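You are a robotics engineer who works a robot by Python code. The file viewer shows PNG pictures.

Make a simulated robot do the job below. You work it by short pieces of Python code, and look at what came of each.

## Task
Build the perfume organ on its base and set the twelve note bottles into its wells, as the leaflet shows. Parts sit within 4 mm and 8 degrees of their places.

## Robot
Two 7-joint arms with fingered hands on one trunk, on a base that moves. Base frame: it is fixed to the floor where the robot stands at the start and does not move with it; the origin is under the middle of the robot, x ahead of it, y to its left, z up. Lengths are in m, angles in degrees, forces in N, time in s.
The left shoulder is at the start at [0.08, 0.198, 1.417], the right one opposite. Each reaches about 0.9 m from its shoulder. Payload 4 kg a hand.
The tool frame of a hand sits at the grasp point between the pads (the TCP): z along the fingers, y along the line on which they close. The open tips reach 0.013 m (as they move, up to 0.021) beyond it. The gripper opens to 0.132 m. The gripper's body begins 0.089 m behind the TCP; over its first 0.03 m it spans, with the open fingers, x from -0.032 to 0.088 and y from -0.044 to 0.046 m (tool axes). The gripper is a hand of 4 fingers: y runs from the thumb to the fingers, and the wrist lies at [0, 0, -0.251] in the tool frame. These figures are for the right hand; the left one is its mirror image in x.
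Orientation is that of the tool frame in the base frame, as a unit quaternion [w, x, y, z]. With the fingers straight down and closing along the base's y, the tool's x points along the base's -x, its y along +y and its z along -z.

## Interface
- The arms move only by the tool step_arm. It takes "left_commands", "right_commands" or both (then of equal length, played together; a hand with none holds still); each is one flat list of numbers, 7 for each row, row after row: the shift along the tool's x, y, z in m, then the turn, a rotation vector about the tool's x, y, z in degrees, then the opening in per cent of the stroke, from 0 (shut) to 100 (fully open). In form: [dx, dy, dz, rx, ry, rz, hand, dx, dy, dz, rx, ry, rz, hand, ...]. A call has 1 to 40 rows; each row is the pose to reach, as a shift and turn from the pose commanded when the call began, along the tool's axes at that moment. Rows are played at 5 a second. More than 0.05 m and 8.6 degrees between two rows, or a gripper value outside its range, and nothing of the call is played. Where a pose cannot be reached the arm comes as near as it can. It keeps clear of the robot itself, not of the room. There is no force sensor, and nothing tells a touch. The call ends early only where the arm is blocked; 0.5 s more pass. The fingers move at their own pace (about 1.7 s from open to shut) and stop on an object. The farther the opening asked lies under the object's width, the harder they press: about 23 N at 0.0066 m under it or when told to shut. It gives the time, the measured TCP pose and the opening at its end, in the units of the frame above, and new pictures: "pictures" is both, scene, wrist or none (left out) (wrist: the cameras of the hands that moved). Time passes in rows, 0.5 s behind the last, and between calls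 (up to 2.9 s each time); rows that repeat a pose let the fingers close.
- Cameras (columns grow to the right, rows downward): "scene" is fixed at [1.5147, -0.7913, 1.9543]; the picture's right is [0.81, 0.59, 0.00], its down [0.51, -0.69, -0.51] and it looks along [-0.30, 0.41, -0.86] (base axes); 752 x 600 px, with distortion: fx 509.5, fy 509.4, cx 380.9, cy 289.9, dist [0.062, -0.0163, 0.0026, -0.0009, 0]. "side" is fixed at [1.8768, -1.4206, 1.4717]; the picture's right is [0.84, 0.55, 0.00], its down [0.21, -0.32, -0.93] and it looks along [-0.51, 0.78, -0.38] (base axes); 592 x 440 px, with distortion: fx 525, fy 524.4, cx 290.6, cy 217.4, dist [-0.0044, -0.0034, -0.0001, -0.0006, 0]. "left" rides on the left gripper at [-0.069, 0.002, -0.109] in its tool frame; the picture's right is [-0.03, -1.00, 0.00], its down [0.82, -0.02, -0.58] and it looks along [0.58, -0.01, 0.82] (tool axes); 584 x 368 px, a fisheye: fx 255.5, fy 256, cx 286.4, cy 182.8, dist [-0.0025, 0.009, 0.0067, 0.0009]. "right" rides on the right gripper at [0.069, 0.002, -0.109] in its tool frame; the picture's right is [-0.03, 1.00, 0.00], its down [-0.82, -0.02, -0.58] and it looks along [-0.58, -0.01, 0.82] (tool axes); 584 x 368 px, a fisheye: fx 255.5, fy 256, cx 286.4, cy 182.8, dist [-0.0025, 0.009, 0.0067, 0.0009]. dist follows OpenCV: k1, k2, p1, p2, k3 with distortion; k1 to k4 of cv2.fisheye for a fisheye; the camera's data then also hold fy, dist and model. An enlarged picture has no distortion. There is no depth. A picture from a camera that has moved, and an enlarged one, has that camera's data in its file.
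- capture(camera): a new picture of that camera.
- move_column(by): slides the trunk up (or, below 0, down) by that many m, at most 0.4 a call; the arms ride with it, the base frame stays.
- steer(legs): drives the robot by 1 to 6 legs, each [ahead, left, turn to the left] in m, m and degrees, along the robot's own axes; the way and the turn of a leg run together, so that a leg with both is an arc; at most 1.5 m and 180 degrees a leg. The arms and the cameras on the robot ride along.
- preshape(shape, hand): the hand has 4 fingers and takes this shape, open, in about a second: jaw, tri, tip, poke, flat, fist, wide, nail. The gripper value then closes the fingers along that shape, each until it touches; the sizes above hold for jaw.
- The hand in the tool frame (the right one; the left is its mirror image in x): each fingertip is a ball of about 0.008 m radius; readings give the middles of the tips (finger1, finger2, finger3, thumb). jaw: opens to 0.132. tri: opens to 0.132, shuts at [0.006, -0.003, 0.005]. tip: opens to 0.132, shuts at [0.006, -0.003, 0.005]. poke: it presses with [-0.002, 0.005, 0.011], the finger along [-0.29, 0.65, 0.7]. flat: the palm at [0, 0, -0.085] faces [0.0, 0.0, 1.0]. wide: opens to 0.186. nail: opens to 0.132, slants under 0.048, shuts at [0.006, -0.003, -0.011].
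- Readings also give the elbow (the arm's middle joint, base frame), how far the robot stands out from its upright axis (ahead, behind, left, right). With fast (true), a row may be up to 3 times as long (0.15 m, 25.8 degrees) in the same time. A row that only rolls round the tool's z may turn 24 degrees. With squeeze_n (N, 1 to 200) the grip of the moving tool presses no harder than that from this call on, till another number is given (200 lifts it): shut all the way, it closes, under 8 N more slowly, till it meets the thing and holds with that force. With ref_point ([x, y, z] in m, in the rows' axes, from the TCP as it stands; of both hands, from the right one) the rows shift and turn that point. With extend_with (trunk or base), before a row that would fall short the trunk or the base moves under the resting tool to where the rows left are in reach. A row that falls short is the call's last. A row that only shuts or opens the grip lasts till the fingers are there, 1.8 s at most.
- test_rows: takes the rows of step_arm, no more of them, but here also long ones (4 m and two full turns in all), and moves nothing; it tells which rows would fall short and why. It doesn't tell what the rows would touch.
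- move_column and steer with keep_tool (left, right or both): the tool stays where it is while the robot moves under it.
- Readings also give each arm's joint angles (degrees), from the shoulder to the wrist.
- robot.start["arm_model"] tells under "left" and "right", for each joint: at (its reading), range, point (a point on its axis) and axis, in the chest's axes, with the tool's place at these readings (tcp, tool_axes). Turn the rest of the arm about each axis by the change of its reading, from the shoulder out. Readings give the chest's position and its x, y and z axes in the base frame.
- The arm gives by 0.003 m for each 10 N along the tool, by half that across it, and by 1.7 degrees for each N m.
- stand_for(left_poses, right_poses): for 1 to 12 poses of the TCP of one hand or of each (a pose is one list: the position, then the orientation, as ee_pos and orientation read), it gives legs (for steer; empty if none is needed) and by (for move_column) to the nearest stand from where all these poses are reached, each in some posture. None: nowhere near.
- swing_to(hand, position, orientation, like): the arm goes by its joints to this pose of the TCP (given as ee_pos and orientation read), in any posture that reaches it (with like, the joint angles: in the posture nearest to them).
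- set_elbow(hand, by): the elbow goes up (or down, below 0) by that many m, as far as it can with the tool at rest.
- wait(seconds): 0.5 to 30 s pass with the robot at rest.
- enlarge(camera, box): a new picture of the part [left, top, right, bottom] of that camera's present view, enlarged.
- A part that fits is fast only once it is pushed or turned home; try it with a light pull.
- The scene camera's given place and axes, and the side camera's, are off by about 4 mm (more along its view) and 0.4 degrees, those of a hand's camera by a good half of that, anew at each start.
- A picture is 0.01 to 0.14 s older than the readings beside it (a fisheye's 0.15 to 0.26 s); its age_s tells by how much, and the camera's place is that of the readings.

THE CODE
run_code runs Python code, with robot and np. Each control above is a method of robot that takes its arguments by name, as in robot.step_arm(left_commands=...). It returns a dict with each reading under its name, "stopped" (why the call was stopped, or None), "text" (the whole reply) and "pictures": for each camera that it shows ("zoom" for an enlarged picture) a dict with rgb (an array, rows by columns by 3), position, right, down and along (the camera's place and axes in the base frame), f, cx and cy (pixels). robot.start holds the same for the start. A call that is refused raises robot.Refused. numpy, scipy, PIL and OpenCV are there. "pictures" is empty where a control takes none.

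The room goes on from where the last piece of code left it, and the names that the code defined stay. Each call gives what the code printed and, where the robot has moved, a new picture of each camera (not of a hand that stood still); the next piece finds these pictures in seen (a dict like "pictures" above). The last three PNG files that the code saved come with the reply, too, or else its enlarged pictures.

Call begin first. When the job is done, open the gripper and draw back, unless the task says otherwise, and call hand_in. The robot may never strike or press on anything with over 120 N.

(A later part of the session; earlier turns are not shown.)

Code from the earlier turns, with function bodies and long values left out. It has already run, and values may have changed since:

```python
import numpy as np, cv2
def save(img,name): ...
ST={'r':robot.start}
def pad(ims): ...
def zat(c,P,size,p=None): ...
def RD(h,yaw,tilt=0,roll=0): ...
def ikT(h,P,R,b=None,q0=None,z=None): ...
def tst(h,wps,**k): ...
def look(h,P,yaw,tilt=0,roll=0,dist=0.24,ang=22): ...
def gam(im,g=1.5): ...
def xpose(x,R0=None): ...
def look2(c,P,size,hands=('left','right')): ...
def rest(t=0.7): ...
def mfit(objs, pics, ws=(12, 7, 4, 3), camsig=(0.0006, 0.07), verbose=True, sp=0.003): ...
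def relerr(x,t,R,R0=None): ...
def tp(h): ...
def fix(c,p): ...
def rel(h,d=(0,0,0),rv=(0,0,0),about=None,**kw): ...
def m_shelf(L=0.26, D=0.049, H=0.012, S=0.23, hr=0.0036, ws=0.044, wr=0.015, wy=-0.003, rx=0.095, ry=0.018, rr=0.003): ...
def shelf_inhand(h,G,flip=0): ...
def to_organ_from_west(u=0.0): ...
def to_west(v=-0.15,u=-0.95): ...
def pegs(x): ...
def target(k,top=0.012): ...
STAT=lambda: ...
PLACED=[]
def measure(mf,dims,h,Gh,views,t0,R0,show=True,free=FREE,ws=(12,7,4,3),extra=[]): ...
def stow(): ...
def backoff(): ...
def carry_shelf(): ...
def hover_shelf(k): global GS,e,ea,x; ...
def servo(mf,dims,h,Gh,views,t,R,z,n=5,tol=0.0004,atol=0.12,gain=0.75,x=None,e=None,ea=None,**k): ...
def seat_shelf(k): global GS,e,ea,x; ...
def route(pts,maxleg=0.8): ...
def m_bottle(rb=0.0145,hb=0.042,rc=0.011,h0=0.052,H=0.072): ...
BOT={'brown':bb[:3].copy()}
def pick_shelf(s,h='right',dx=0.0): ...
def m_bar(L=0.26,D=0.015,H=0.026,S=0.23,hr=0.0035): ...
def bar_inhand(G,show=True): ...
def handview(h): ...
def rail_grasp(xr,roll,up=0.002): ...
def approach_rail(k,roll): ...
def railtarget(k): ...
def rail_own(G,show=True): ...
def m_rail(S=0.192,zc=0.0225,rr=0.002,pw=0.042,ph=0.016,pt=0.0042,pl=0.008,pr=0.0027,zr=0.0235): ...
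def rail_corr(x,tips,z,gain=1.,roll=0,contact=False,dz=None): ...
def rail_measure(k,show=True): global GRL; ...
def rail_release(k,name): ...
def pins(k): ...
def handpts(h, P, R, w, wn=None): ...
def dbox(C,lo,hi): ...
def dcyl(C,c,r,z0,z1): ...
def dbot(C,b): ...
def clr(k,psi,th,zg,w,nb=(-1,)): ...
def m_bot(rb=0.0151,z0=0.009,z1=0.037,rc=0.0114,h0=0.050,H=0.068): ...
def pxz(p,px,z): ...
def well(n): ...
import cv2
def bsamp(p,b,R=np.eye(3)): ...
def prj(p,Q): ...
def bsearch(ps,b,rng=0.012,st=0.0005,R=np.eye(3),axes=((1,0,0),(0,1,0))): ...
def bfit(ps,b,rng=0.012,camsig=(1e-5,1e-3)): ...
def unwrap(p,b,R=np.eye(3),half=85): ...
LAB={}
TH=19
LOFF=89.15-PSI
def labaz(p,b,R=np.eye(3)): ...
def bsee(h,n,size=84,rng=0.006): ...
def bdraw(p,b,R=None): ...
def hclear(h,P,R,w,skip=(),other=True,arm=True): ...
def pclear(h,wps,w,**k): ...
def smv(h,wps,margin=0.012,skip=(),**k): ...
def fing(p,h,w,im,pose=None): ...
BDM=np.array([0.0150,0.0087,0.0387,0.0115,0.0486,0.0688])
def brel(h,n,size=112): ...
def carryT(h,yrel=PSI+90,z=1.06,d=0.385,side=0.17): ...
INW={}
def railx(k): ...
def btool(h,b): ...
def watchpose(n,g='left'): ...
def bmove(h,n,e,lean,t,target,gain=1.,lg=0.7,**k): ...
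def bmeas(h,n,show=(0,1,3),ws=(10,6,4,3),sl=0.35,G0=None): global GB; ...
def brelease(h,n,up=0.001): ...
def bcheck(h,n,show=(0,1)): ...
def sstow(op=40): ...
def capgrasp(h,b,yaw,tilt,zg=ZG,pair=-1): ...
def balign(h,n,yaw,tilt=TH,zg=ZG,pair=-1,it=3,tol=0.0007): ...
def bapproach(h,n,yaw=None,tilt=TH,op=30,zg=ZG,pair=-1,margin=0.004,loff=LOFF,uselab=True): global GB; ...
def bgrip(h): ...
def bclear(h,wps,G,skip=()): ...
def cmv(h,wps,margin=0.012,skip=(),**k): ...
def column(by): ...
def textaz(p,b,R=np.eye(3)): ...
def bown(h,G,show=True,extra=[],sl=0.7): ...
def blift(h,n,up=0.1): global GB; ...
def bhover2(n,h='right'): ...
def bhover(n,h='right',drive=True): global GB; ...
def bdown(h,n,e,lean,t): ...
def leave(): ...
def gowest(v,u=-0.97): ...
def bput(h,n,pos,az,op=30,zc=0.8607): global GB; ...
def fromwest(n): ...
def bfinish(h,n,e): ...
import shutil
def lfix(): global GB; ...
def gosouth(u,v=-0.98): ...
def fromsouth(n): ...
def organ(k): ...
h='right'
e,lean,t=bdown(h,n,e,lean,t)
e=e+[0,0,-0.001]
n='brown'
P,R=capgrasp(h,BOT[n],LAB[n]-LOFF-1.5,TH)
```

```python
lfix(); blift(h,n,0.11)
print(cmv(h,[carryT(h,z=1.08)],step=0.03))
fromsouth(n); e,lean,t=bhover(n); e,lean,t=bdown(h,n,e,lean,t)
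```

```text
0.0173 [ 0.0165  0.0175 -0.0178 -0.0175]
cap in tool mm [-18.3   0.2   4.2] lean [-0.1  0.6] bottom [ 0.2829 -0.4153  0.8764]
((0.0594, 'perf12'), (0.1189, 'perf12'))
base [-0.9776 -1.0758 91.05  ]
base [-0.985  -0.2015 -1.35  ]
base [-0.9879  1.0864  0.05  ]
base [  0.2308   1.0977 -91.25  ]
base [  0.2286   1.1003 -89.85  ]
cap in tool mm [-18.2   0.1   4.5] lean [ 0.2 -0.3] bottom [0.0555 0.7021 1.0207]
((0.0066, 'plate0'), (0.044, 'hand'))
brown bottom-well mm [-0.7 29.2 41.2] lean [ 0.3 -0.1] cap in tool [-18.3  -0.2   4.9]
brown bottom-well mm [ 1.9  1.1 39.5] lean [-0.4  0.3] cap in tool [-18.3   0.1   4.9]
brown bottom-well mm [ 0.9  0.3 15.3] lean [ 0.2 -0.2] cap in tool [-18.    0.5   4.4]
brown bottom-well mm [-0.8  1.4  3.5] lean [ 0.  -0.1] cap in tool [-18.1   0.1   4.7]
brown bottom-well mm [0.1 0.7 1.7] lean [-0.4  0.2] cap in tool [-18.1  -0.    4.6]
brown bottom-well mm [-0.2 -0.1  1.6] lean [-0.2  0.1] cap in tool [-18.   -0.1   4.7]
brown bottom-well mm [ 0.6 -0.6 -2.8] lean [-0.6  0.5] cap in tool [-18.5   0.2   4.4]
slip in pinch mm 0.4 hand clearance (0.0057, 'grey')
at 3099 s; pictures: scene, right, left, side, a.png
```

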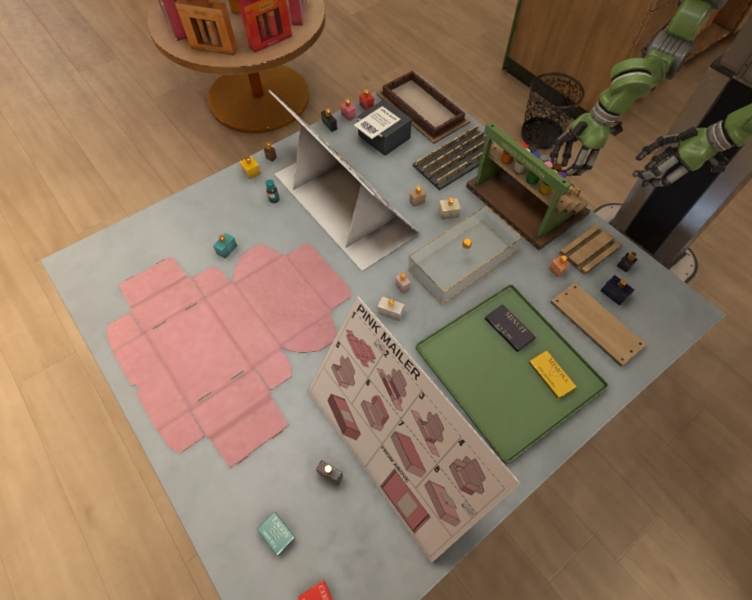

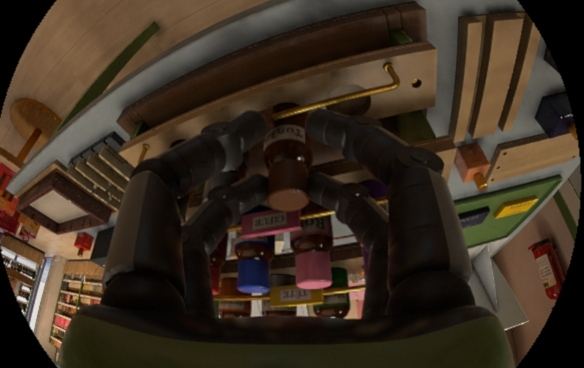

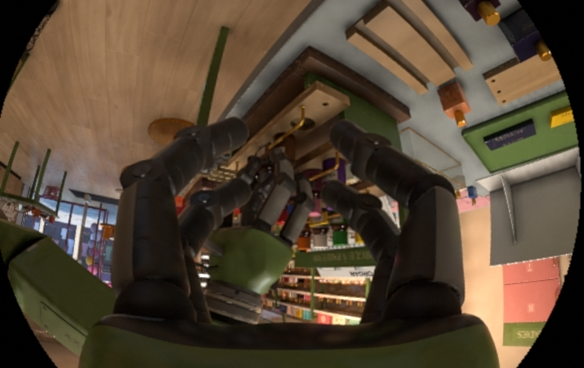

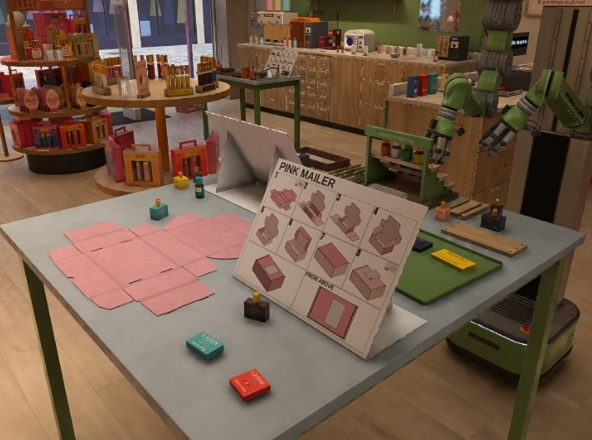

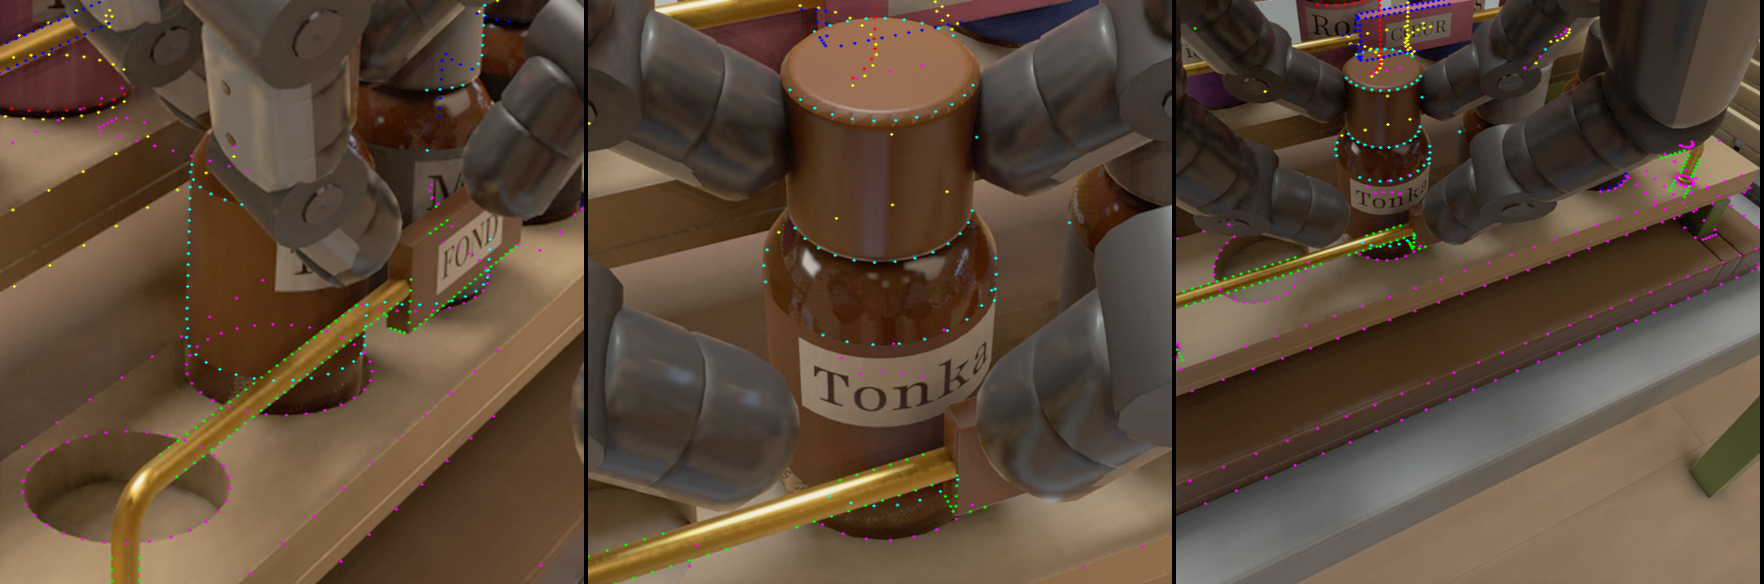

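```python
bfinish(h,n,e)
leave(); gowest(-0.05,-0.93)
n='teal'
P,R=capgrasp(h,BOT[n],LAB[n]-LOFF-1.5,TH); print([min(hclear(h,P+[0,0,dz],R,w_,skip=(n,'table','leaf0')) for dz in (0,0.05,0.1)) for w_ in (0.034,0.04)],ikT(h,P,R))
wps=[([-0.47,-0.2,1.06],RD(h,45,TH),30),(P+[0,-0.03,0.1],R)]; print(pclear(h,wps,0.053),tst(h,wps+[(P,R)]))
```

```text
opening 0.0278
brown bottom-well mm [ 0.7 -0.4 -7.8] lean [0.1 0.1] label 86.4 (194)
base [ -0.9861   1.0864 -89.85  ]
base [-0.9813 -0.0377 -1.05  ]
base [-0.9278 -0.0473  0.35  ]
[(0.0418, 'prop00'), (0.0425, 'prop00')] (array([-12.,  13.,  23.,  62., 160., 116., -25.]), np.float64(0.0), np.float64(0.0))
(0.0911, 'teal') every row is in reach
at 3141 s; pictures: scene, right, left, side, a.png
```

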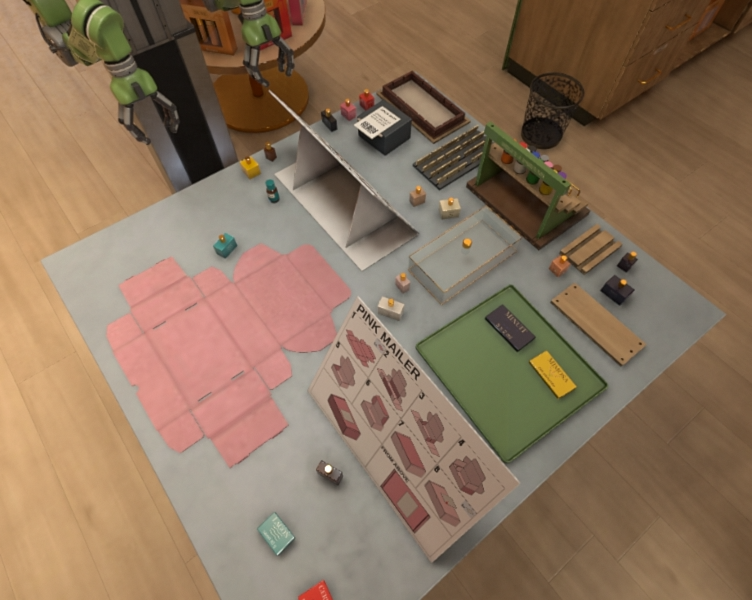

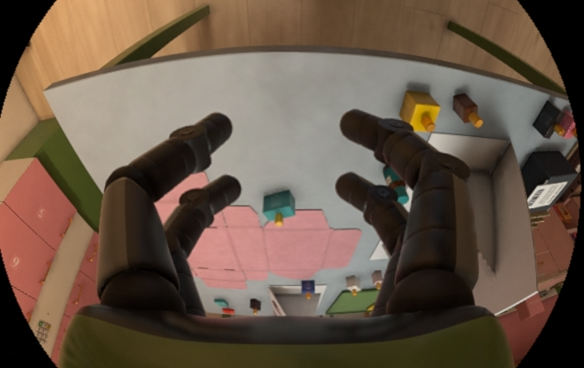

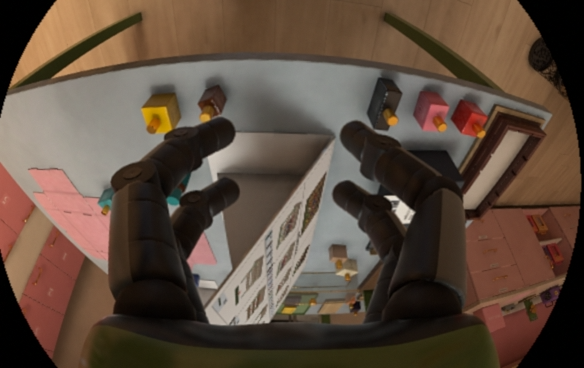

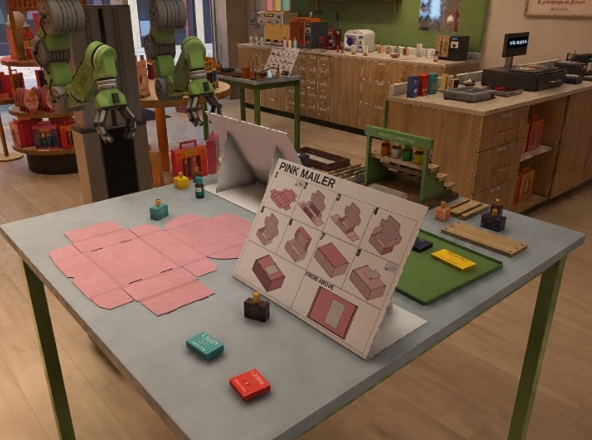

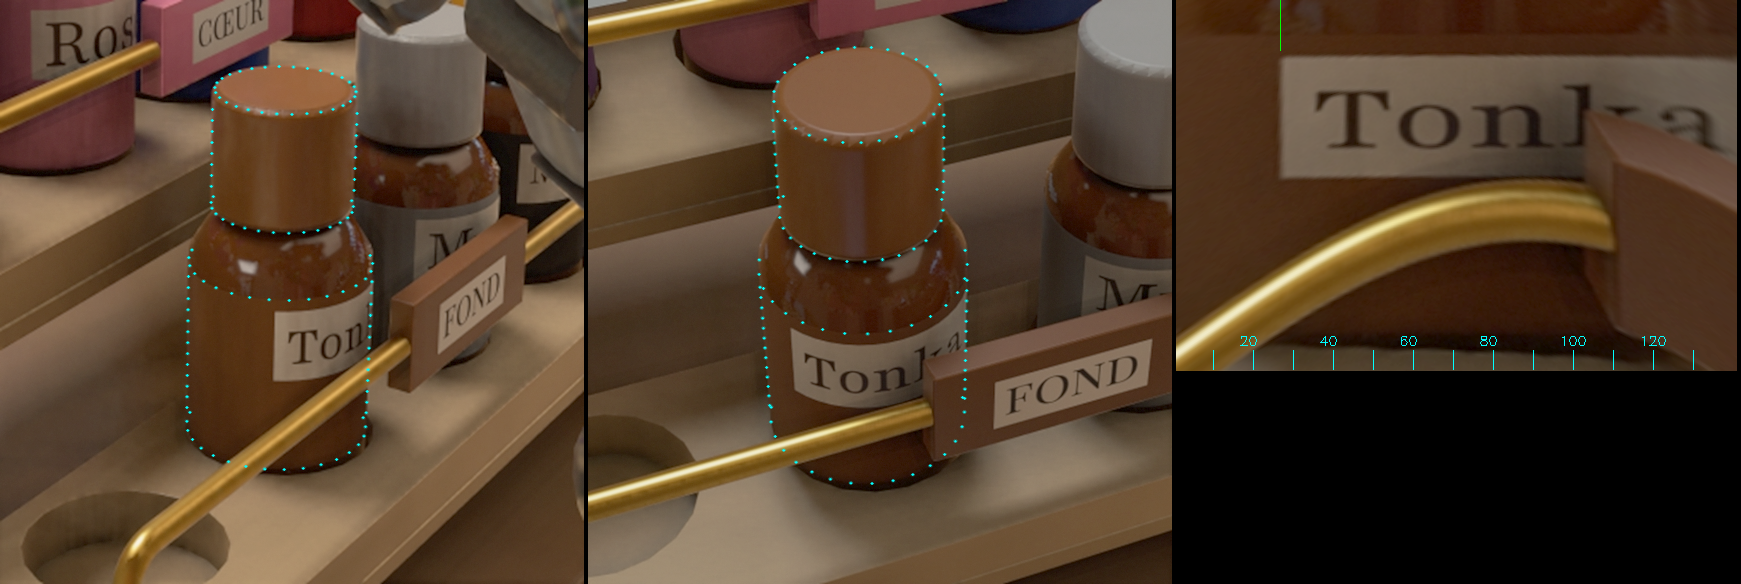

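```python
print(smv(h,wps)); b=bapproach(h,n,loff=LOFF+3)
```

```text
(0.0911, 'teal')
teal at [-0.3903 -0.0461  0.8598] moved mm [-1.8 -2. ] score 0.57
label -70.2 (166), was -68.5
(0.0468, 'prop00')
(0.0418, 'table')
b [-0.3881 -0.0465  0.8606] 0.57 grasp err mm (tool) [-0.1  1.2  0.3]
b [-0.3888 -0.0469  0.8608] 0.57 grasp err mm (tool) [-0.2  0.   0.4]
at 3153 s; pictures: scene, right, side, a.png
```

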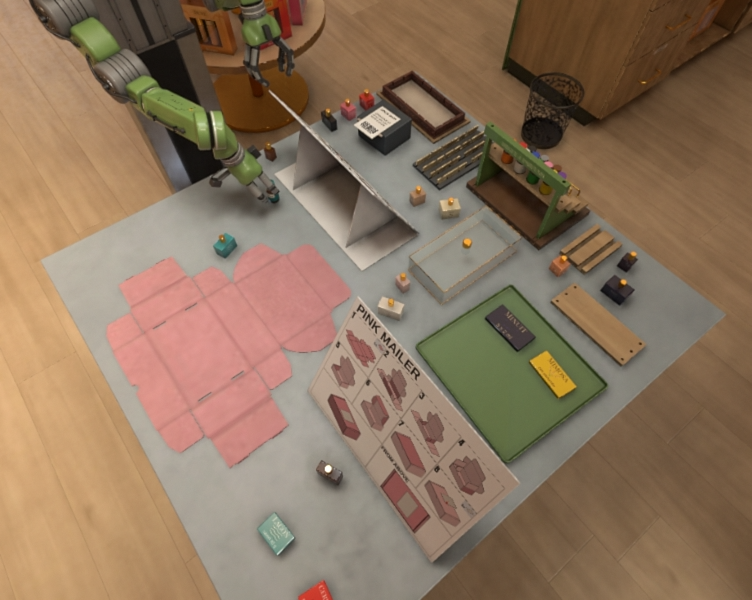

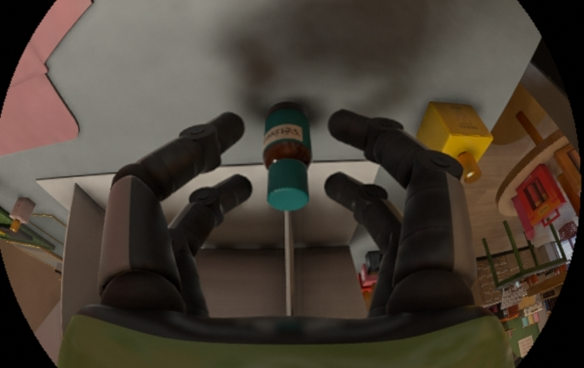

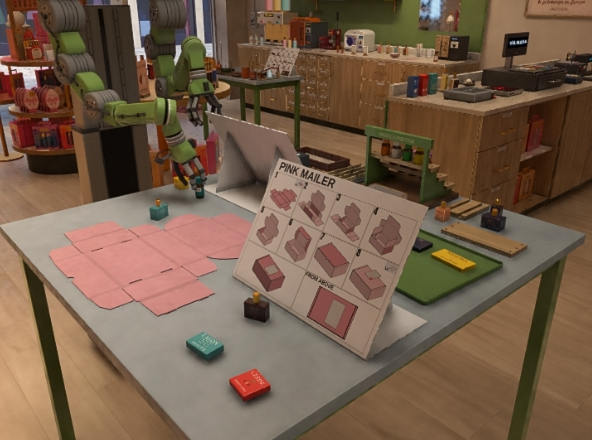

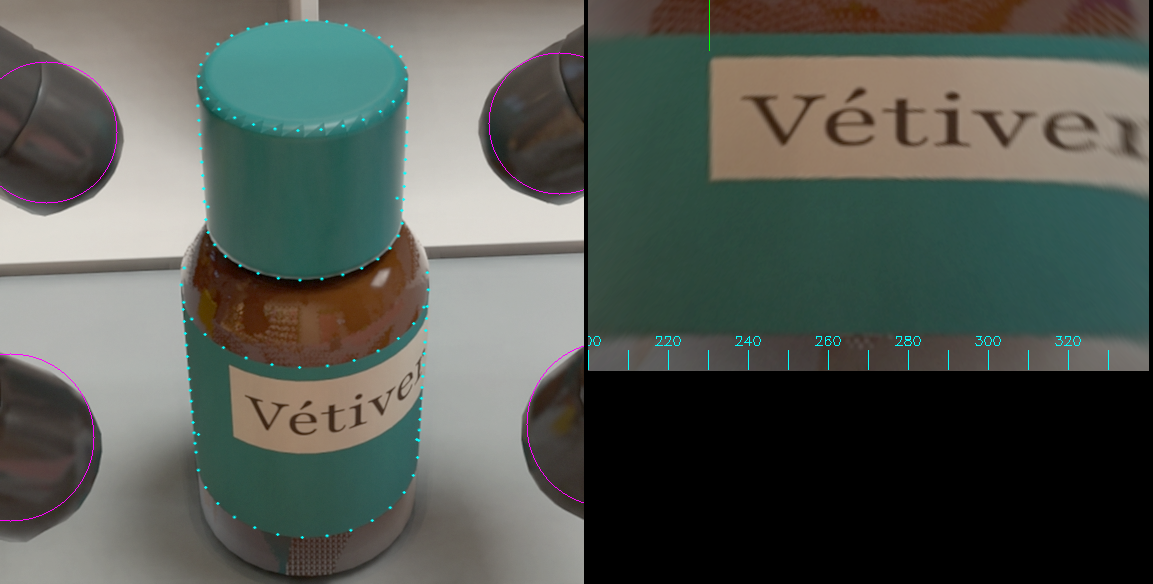

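```python
lfix(); lfix(); blift(h,n,0.06); P,R=tp(h)
print(cmv(h,[(P+[0,-0.05,0.05],R),([-0.48,-0.2,1.07],RD(h,40,TH)),carryT(h,z=1.08)],step=0.03,skip=('leaf0',)))
fromwest(n); e,lean,t=bhover(n); e,lean,t=bdown(h,n,e,lean,t)
```

```text
0.0161 [ 0.0156  0.0177 -0.0175 -0.0175]
cap in tool mm [-17.8   0.1   4.4] lean [-0.3 -0. ] bottom [-0.3885 -0.0471  0.8755]
((0.0413, 'prop00'), (0.0754, 'prop00'))
base [-0.9878  1.0901  0.95  ]
base [  0.2589   1.1043 -90.75  ]
base [  0.267    1.1024 -89.65  ]
cap in tool mm [-17.8   0.1   4.5] lean [-0.   0.4] bottom [0.095  0.697  1.0195]
((0.0122, 'rail0'), (0.0458, 'hand'))
teal bottom-well mm [ 0.4 28.1 41.8] lean [-0.   0.1] cap in tool [-17.9  -0.    4.8]
teal bottom-well mm [-0.9  2.  38.6] lean [0.1 0. ] cap in tool [-17.8   0.1   4.8]
teal bottom-well mm [ 0.2  1.9 13.9] lean [ 0.2 -0.1] cap in tool [-17.9   0.1   4.8]
teal bottom-well mm [-0.4  1.3  2.8] lean [ 0.2 -0. ] cap in tool [-17.8   0.1   4.7]
teal bottom-well mm [-0.5 -0.2  2.9] lean [0.2 0. ] cap in tool [-17.9   0.    4.8]
teal bottom-well mm [-0.5  0.1 -2.7] lean [ 0.4 -0.1] cap in tool [-18.1  -0.1   3.8]
slip in pinch mm 1.0 hand clearance (0.0052, 'brown')
at 3264 s; pictures: scene, right, left, side, a.png
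```

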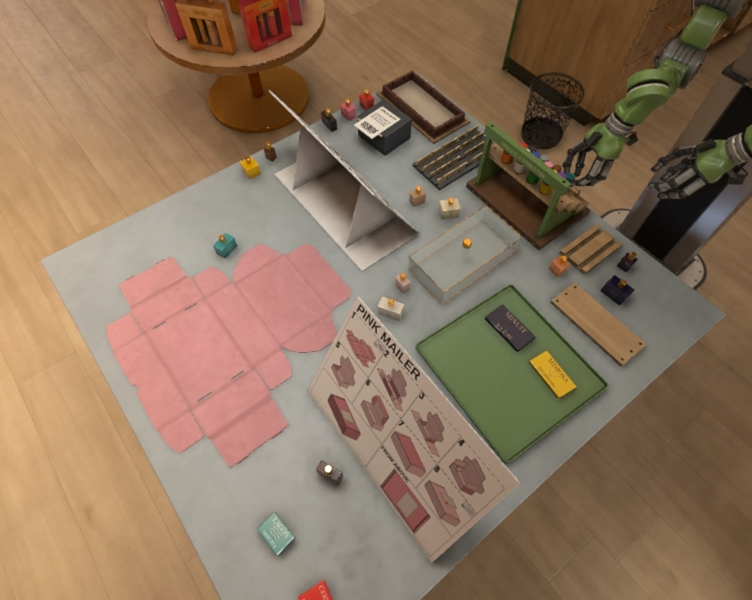

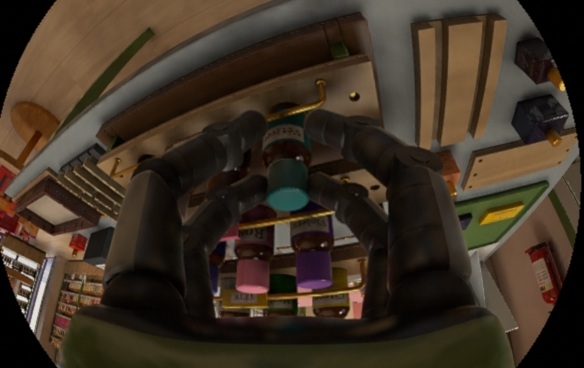

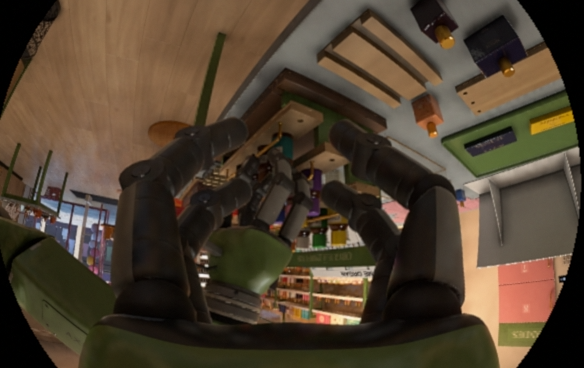

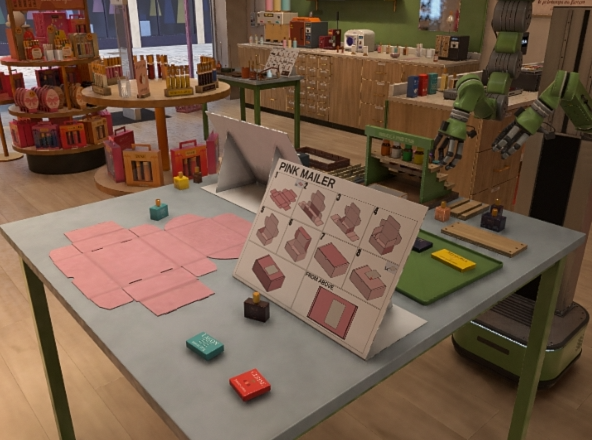

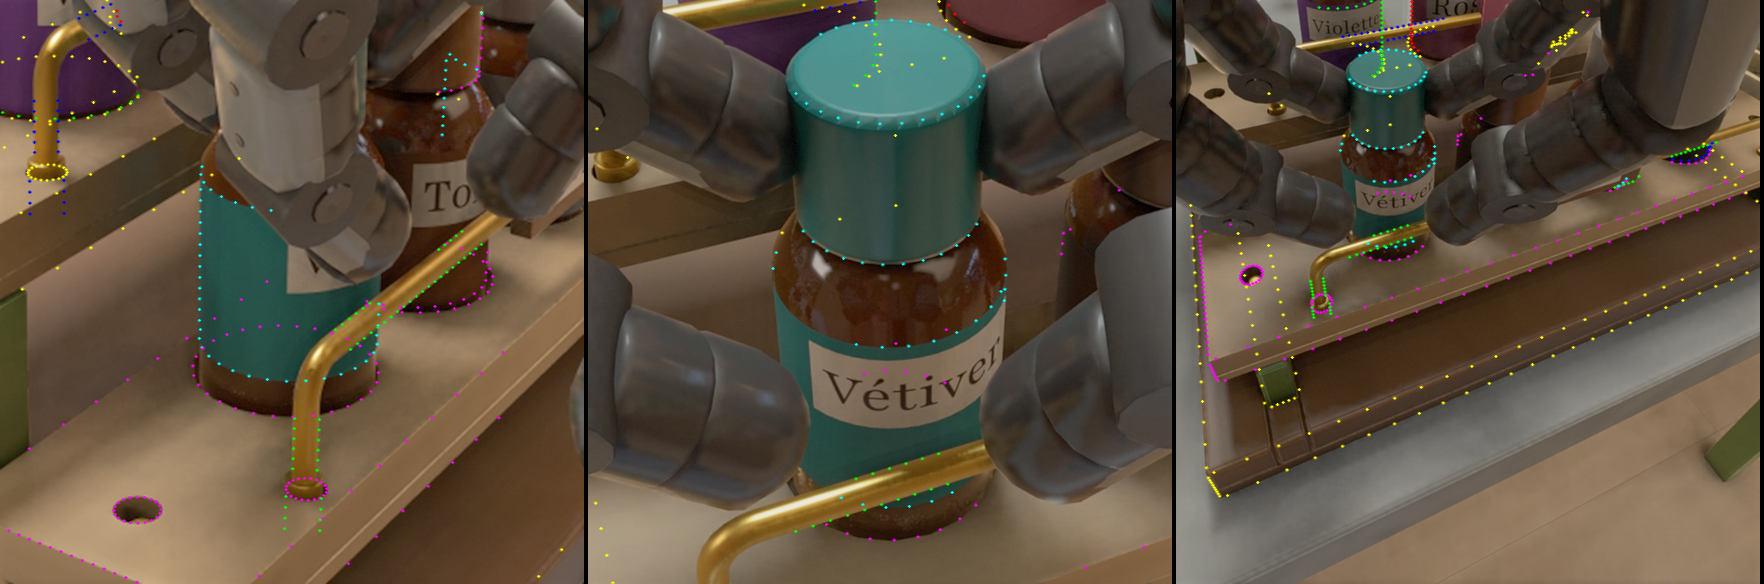

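```python
bfinish(h,n,e); shutil.copy('a.png','r.png')
leave(); route([(0.12,1.22,-90)])
C=np.array([0.052,0.5,0.98])
P,R=look('right',C,-90,tilt=42,dist=0.36,ang=24); print(P,smv('right',[(P,R,100)]))
pf=look2('right',C,215); save(cv2.resize(gam(pf['rgb'])[::-1,::-1],None,fx=1.4,fy=1.4,interpolation=cv2.INTER_CUBIC),'a.png')
```

```text
opening 0.0262
teal bottom-well mm [-0.3  0.2 -7.7] lean [0.  0.1] label 86.4 (154)
base [  0.1226   1.2236 -89.95  ]
[0.0504 0.7071 1.0903] (0.128, 'hand')
at 3287 s; pictures: scene, right, left, side, r.png, a.png
```

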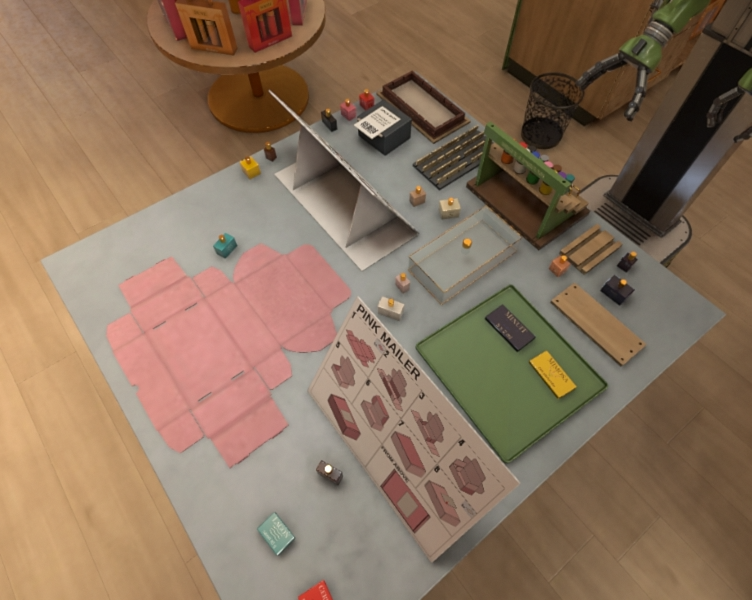

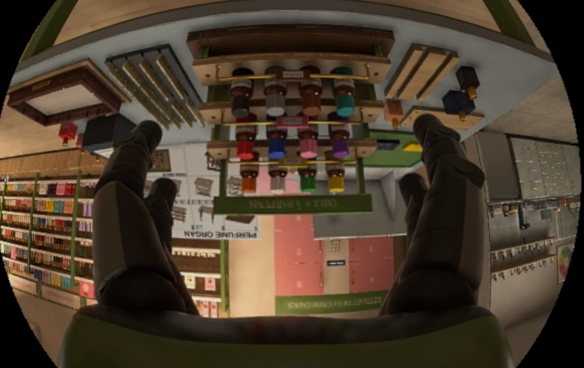

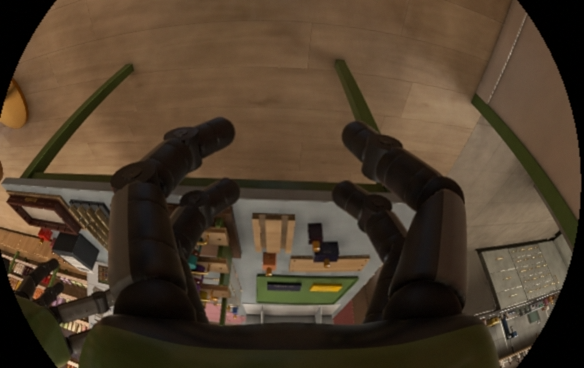

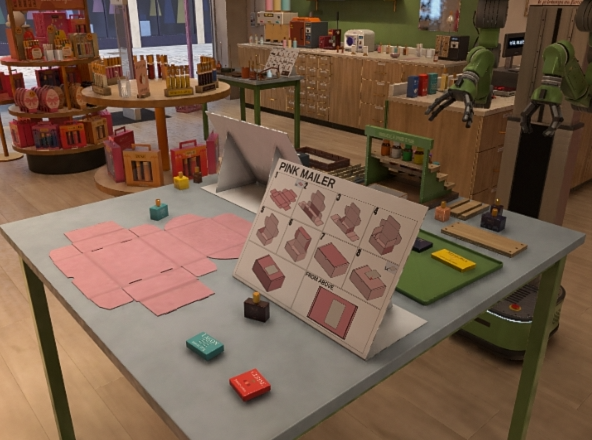

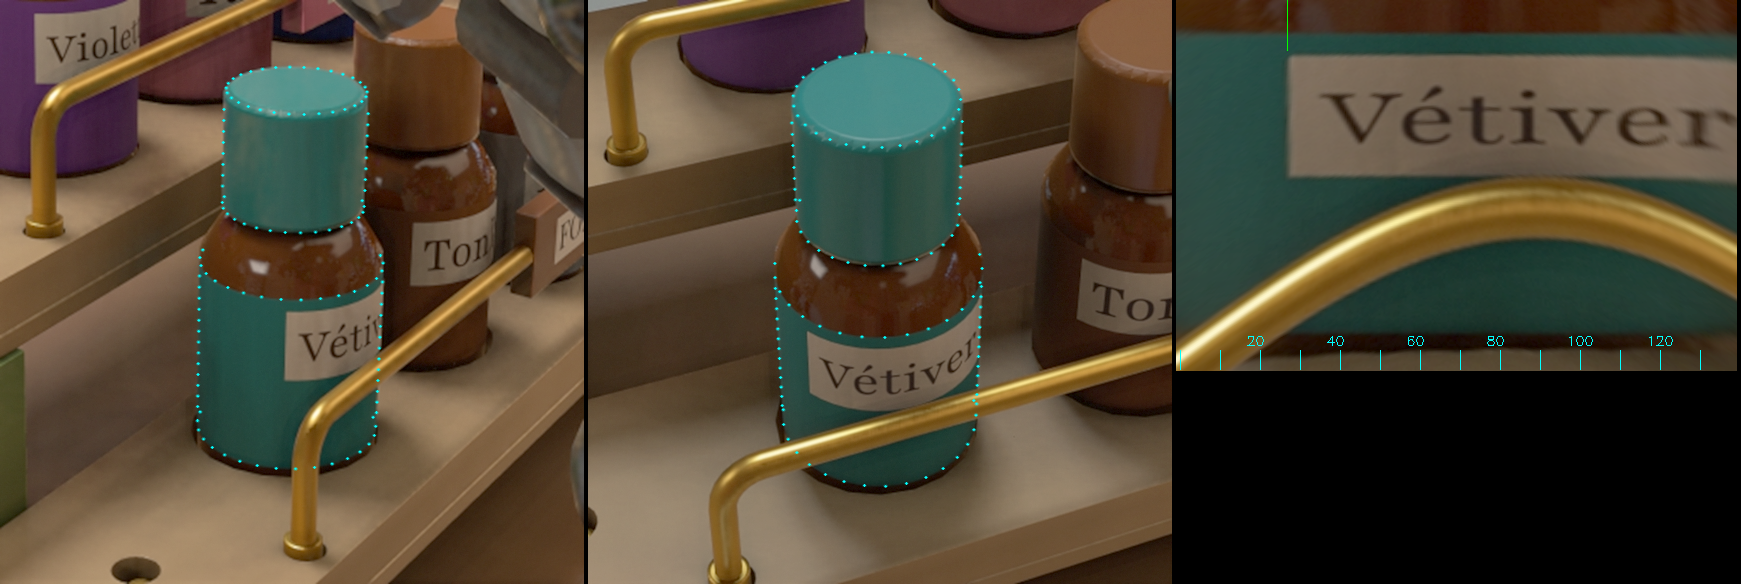

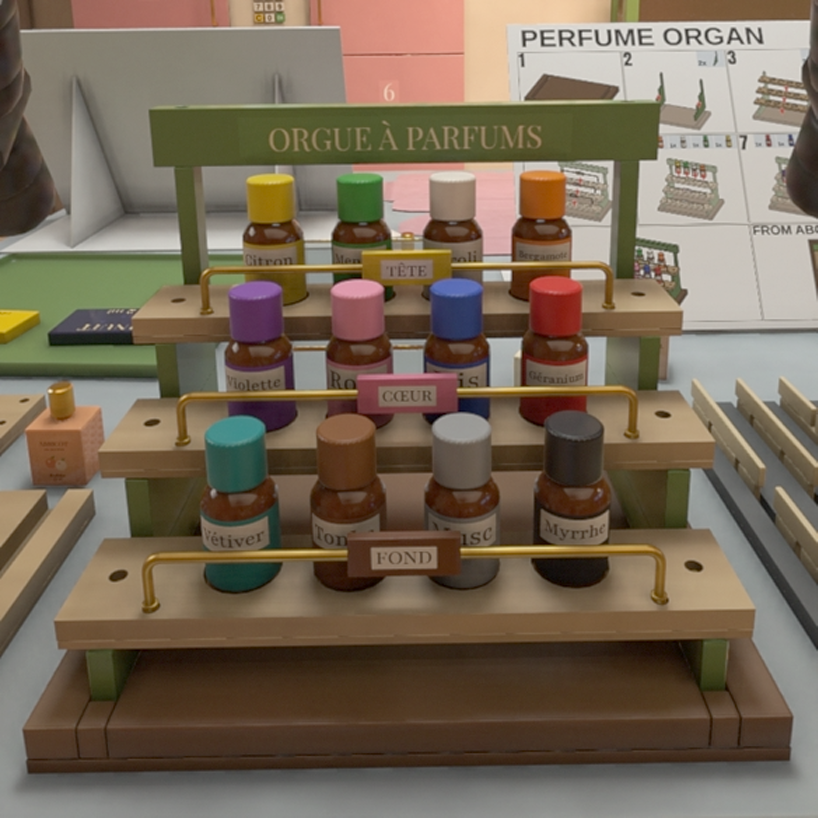

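```python
V=[look2('right',np.array(c),s) for c,s in (([0.052,0.45,1.03],135),([0.052,0.5,0.985],150),([0.052,0.55,0.935],165))]
names=list(INW)
objs=[(m_bot,np.r_[INW[n_],0,0,0,BDM],[.001,.001,.002,1,1,1e-3]) for n_ in names]+[(m_rail,railx(j),[.001,.001,.002,3,.5,.3]) for j in range(3)]+[(m_bar,PLACED[3][1],[.001,.001,.002,.5,.5,.3])]+[(m_shelf,PLACED[j][1],None) for j in range(3)]
xs,ps=mfit(objs,V,verbose=False,camsig=(0.0015,0.15),ws=(8,5,3),sp=0.002)
for n_,x in zip(names,xs):
    t,R=xpose(x); print('%-7s'%n_,np.round((t-well(n_))*1000,1),'lean %.1f'%np.degrees(np.arccos(R[2,2])))
for j in range(3):
    e_,ea_=relerr(xs[12+j],*railtarget(j)); print('rail',j,np.round(e_*1000,1),np.round(ea_,1))
print('bar',np.round((xs[15][:3]-PLACED[3][1][:3])*1000,1),np.round(xs[15][3:6],2))
Z=[look2('right',np.array(c),44)['rgb'][::-1,::-1] for c in ([0.162,0.428,1.055],[-0.06,0.43,1.055],[0.163,0.585,0.89],[-0.057,0.588,0.89])]
save(pad([cv2.resize(gam(z),None,fx=0.7,fy=0.7) for z in Z]),'a.png')
s0=robot.start['pictures']['scene']['rgb']; s1=robot.capture(camera='scene')['pictures']['scene']['rgb']
save(pad([s0,s1]),'b.png')
```

```text
orange  [-0.8 -0.5 -7.8] lean 0.3
white   [-0.3  0.6 -7.5] lean 0.7
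green   [ 0.9  0.5 -7.7] lean 0.2
yellow  [ 0.8  1.  -7.5] lean 0.6
red     [-0.3 -1.4 -7.3] lean 0.9
blue    [-0.3 -0.3 -7.3] lean 1.1
pink    [-0.7  0.  -7.1] lean 0.9
purple  [ 0.2  0.1 -7.1] lean 1.0
black   [-0.1  0.8 -7.3] lean 0.5
grey    [-0.6  0.4 -7.4] lean 0.9
brown   [ 0.6  0.2 -7.3] lean 0.7
teal    [-0.3  0.2 -7.4] lean 0.9
rail 0 [ 0.3  0.1 -2. ] [ 0.8  0.  -0. ]
rail 1 [-0.3  0.1 -1.5] [ 0.2  0.1 -0. ]
rail 2 [ 0.2  0.6 -1.4] [-1.7  0.1  0. ]
bar [ 0.6 -1.1  0.8] [-0.21  0.05 -0.83]
at 3287 s; pictures: a.png, b.png
```

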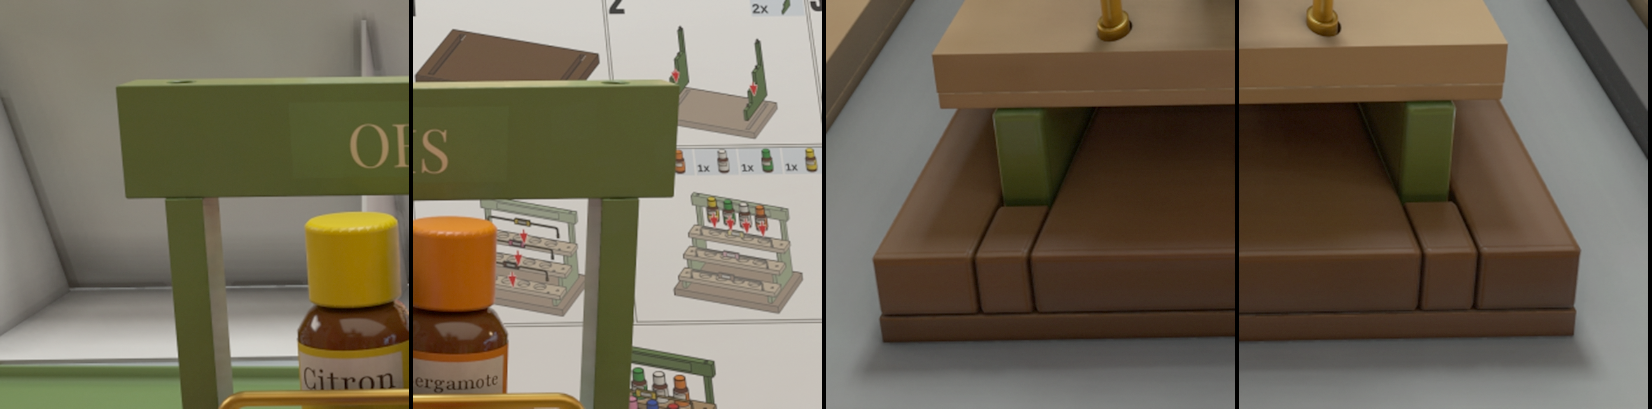

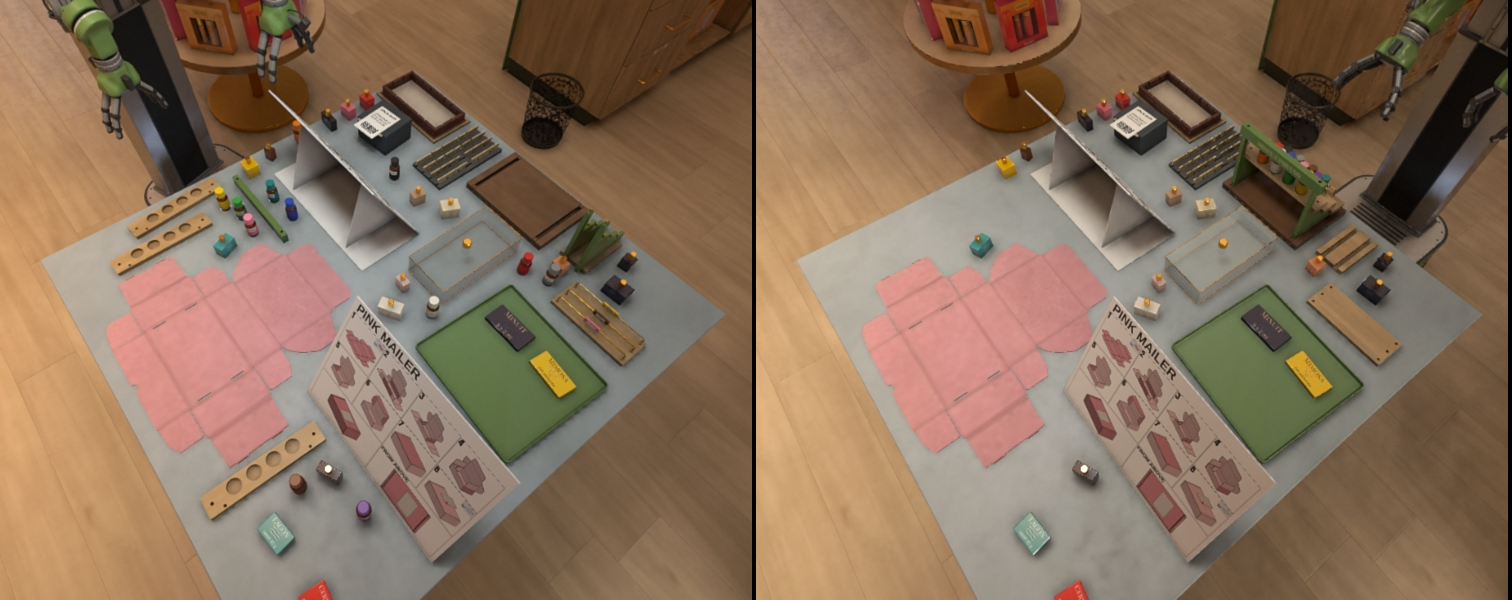

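```python
sstow(100); rest(2.0); print(tp('left')[0],tp('right')[0],ST['r']['left_grip_width'],ST['r']['right_grip_width'])
save(gam(zat('side',np.array([0.05,0.48,0.98]),110)['rgb']),'a.png')
```

```text
[0.2934 0.8844 1.0604] [-0.0481  0.8836  1.0628] 0.1313 0.1303
at 3293 s; pictures: scene, right, left, side, a.png
```

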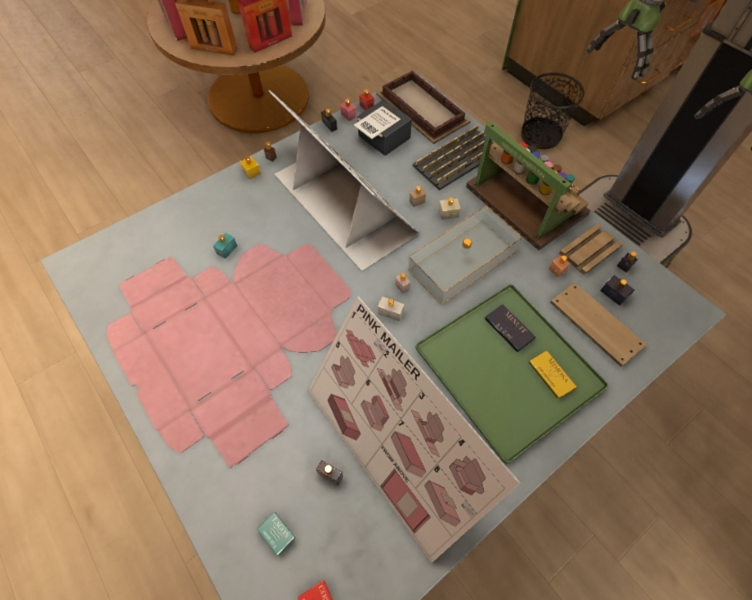

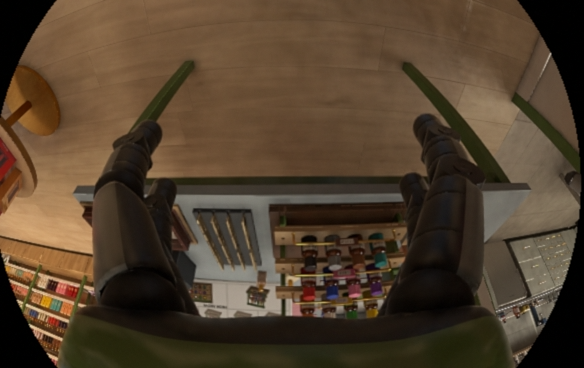

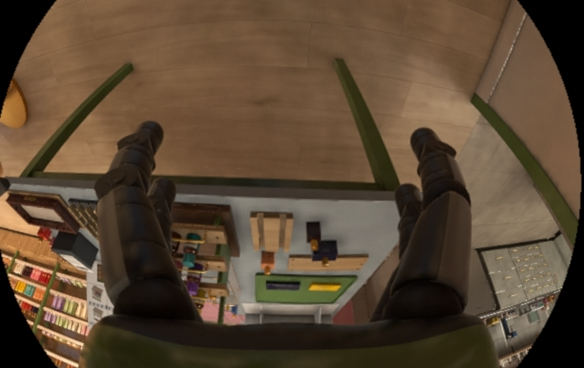

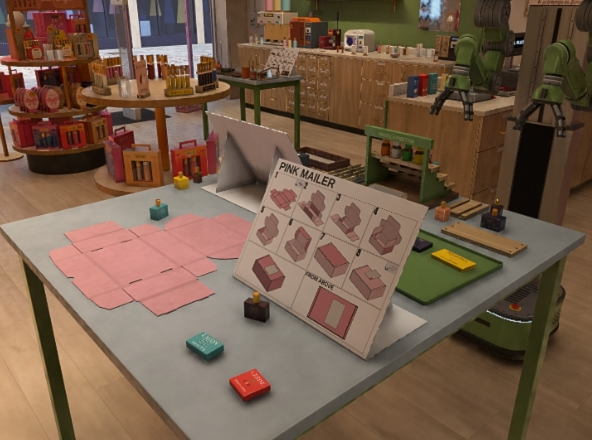

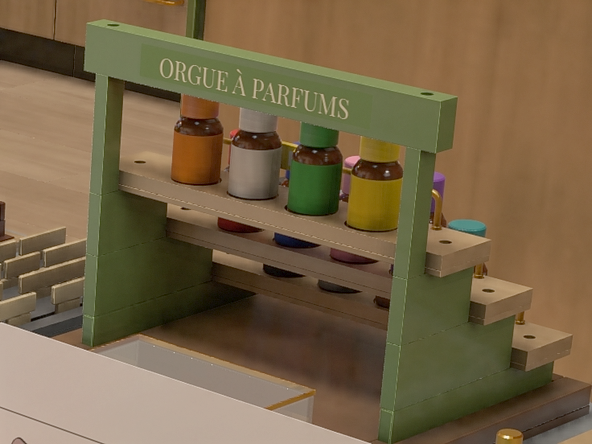

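Request:
hand_in()

```text
Handed in.
```

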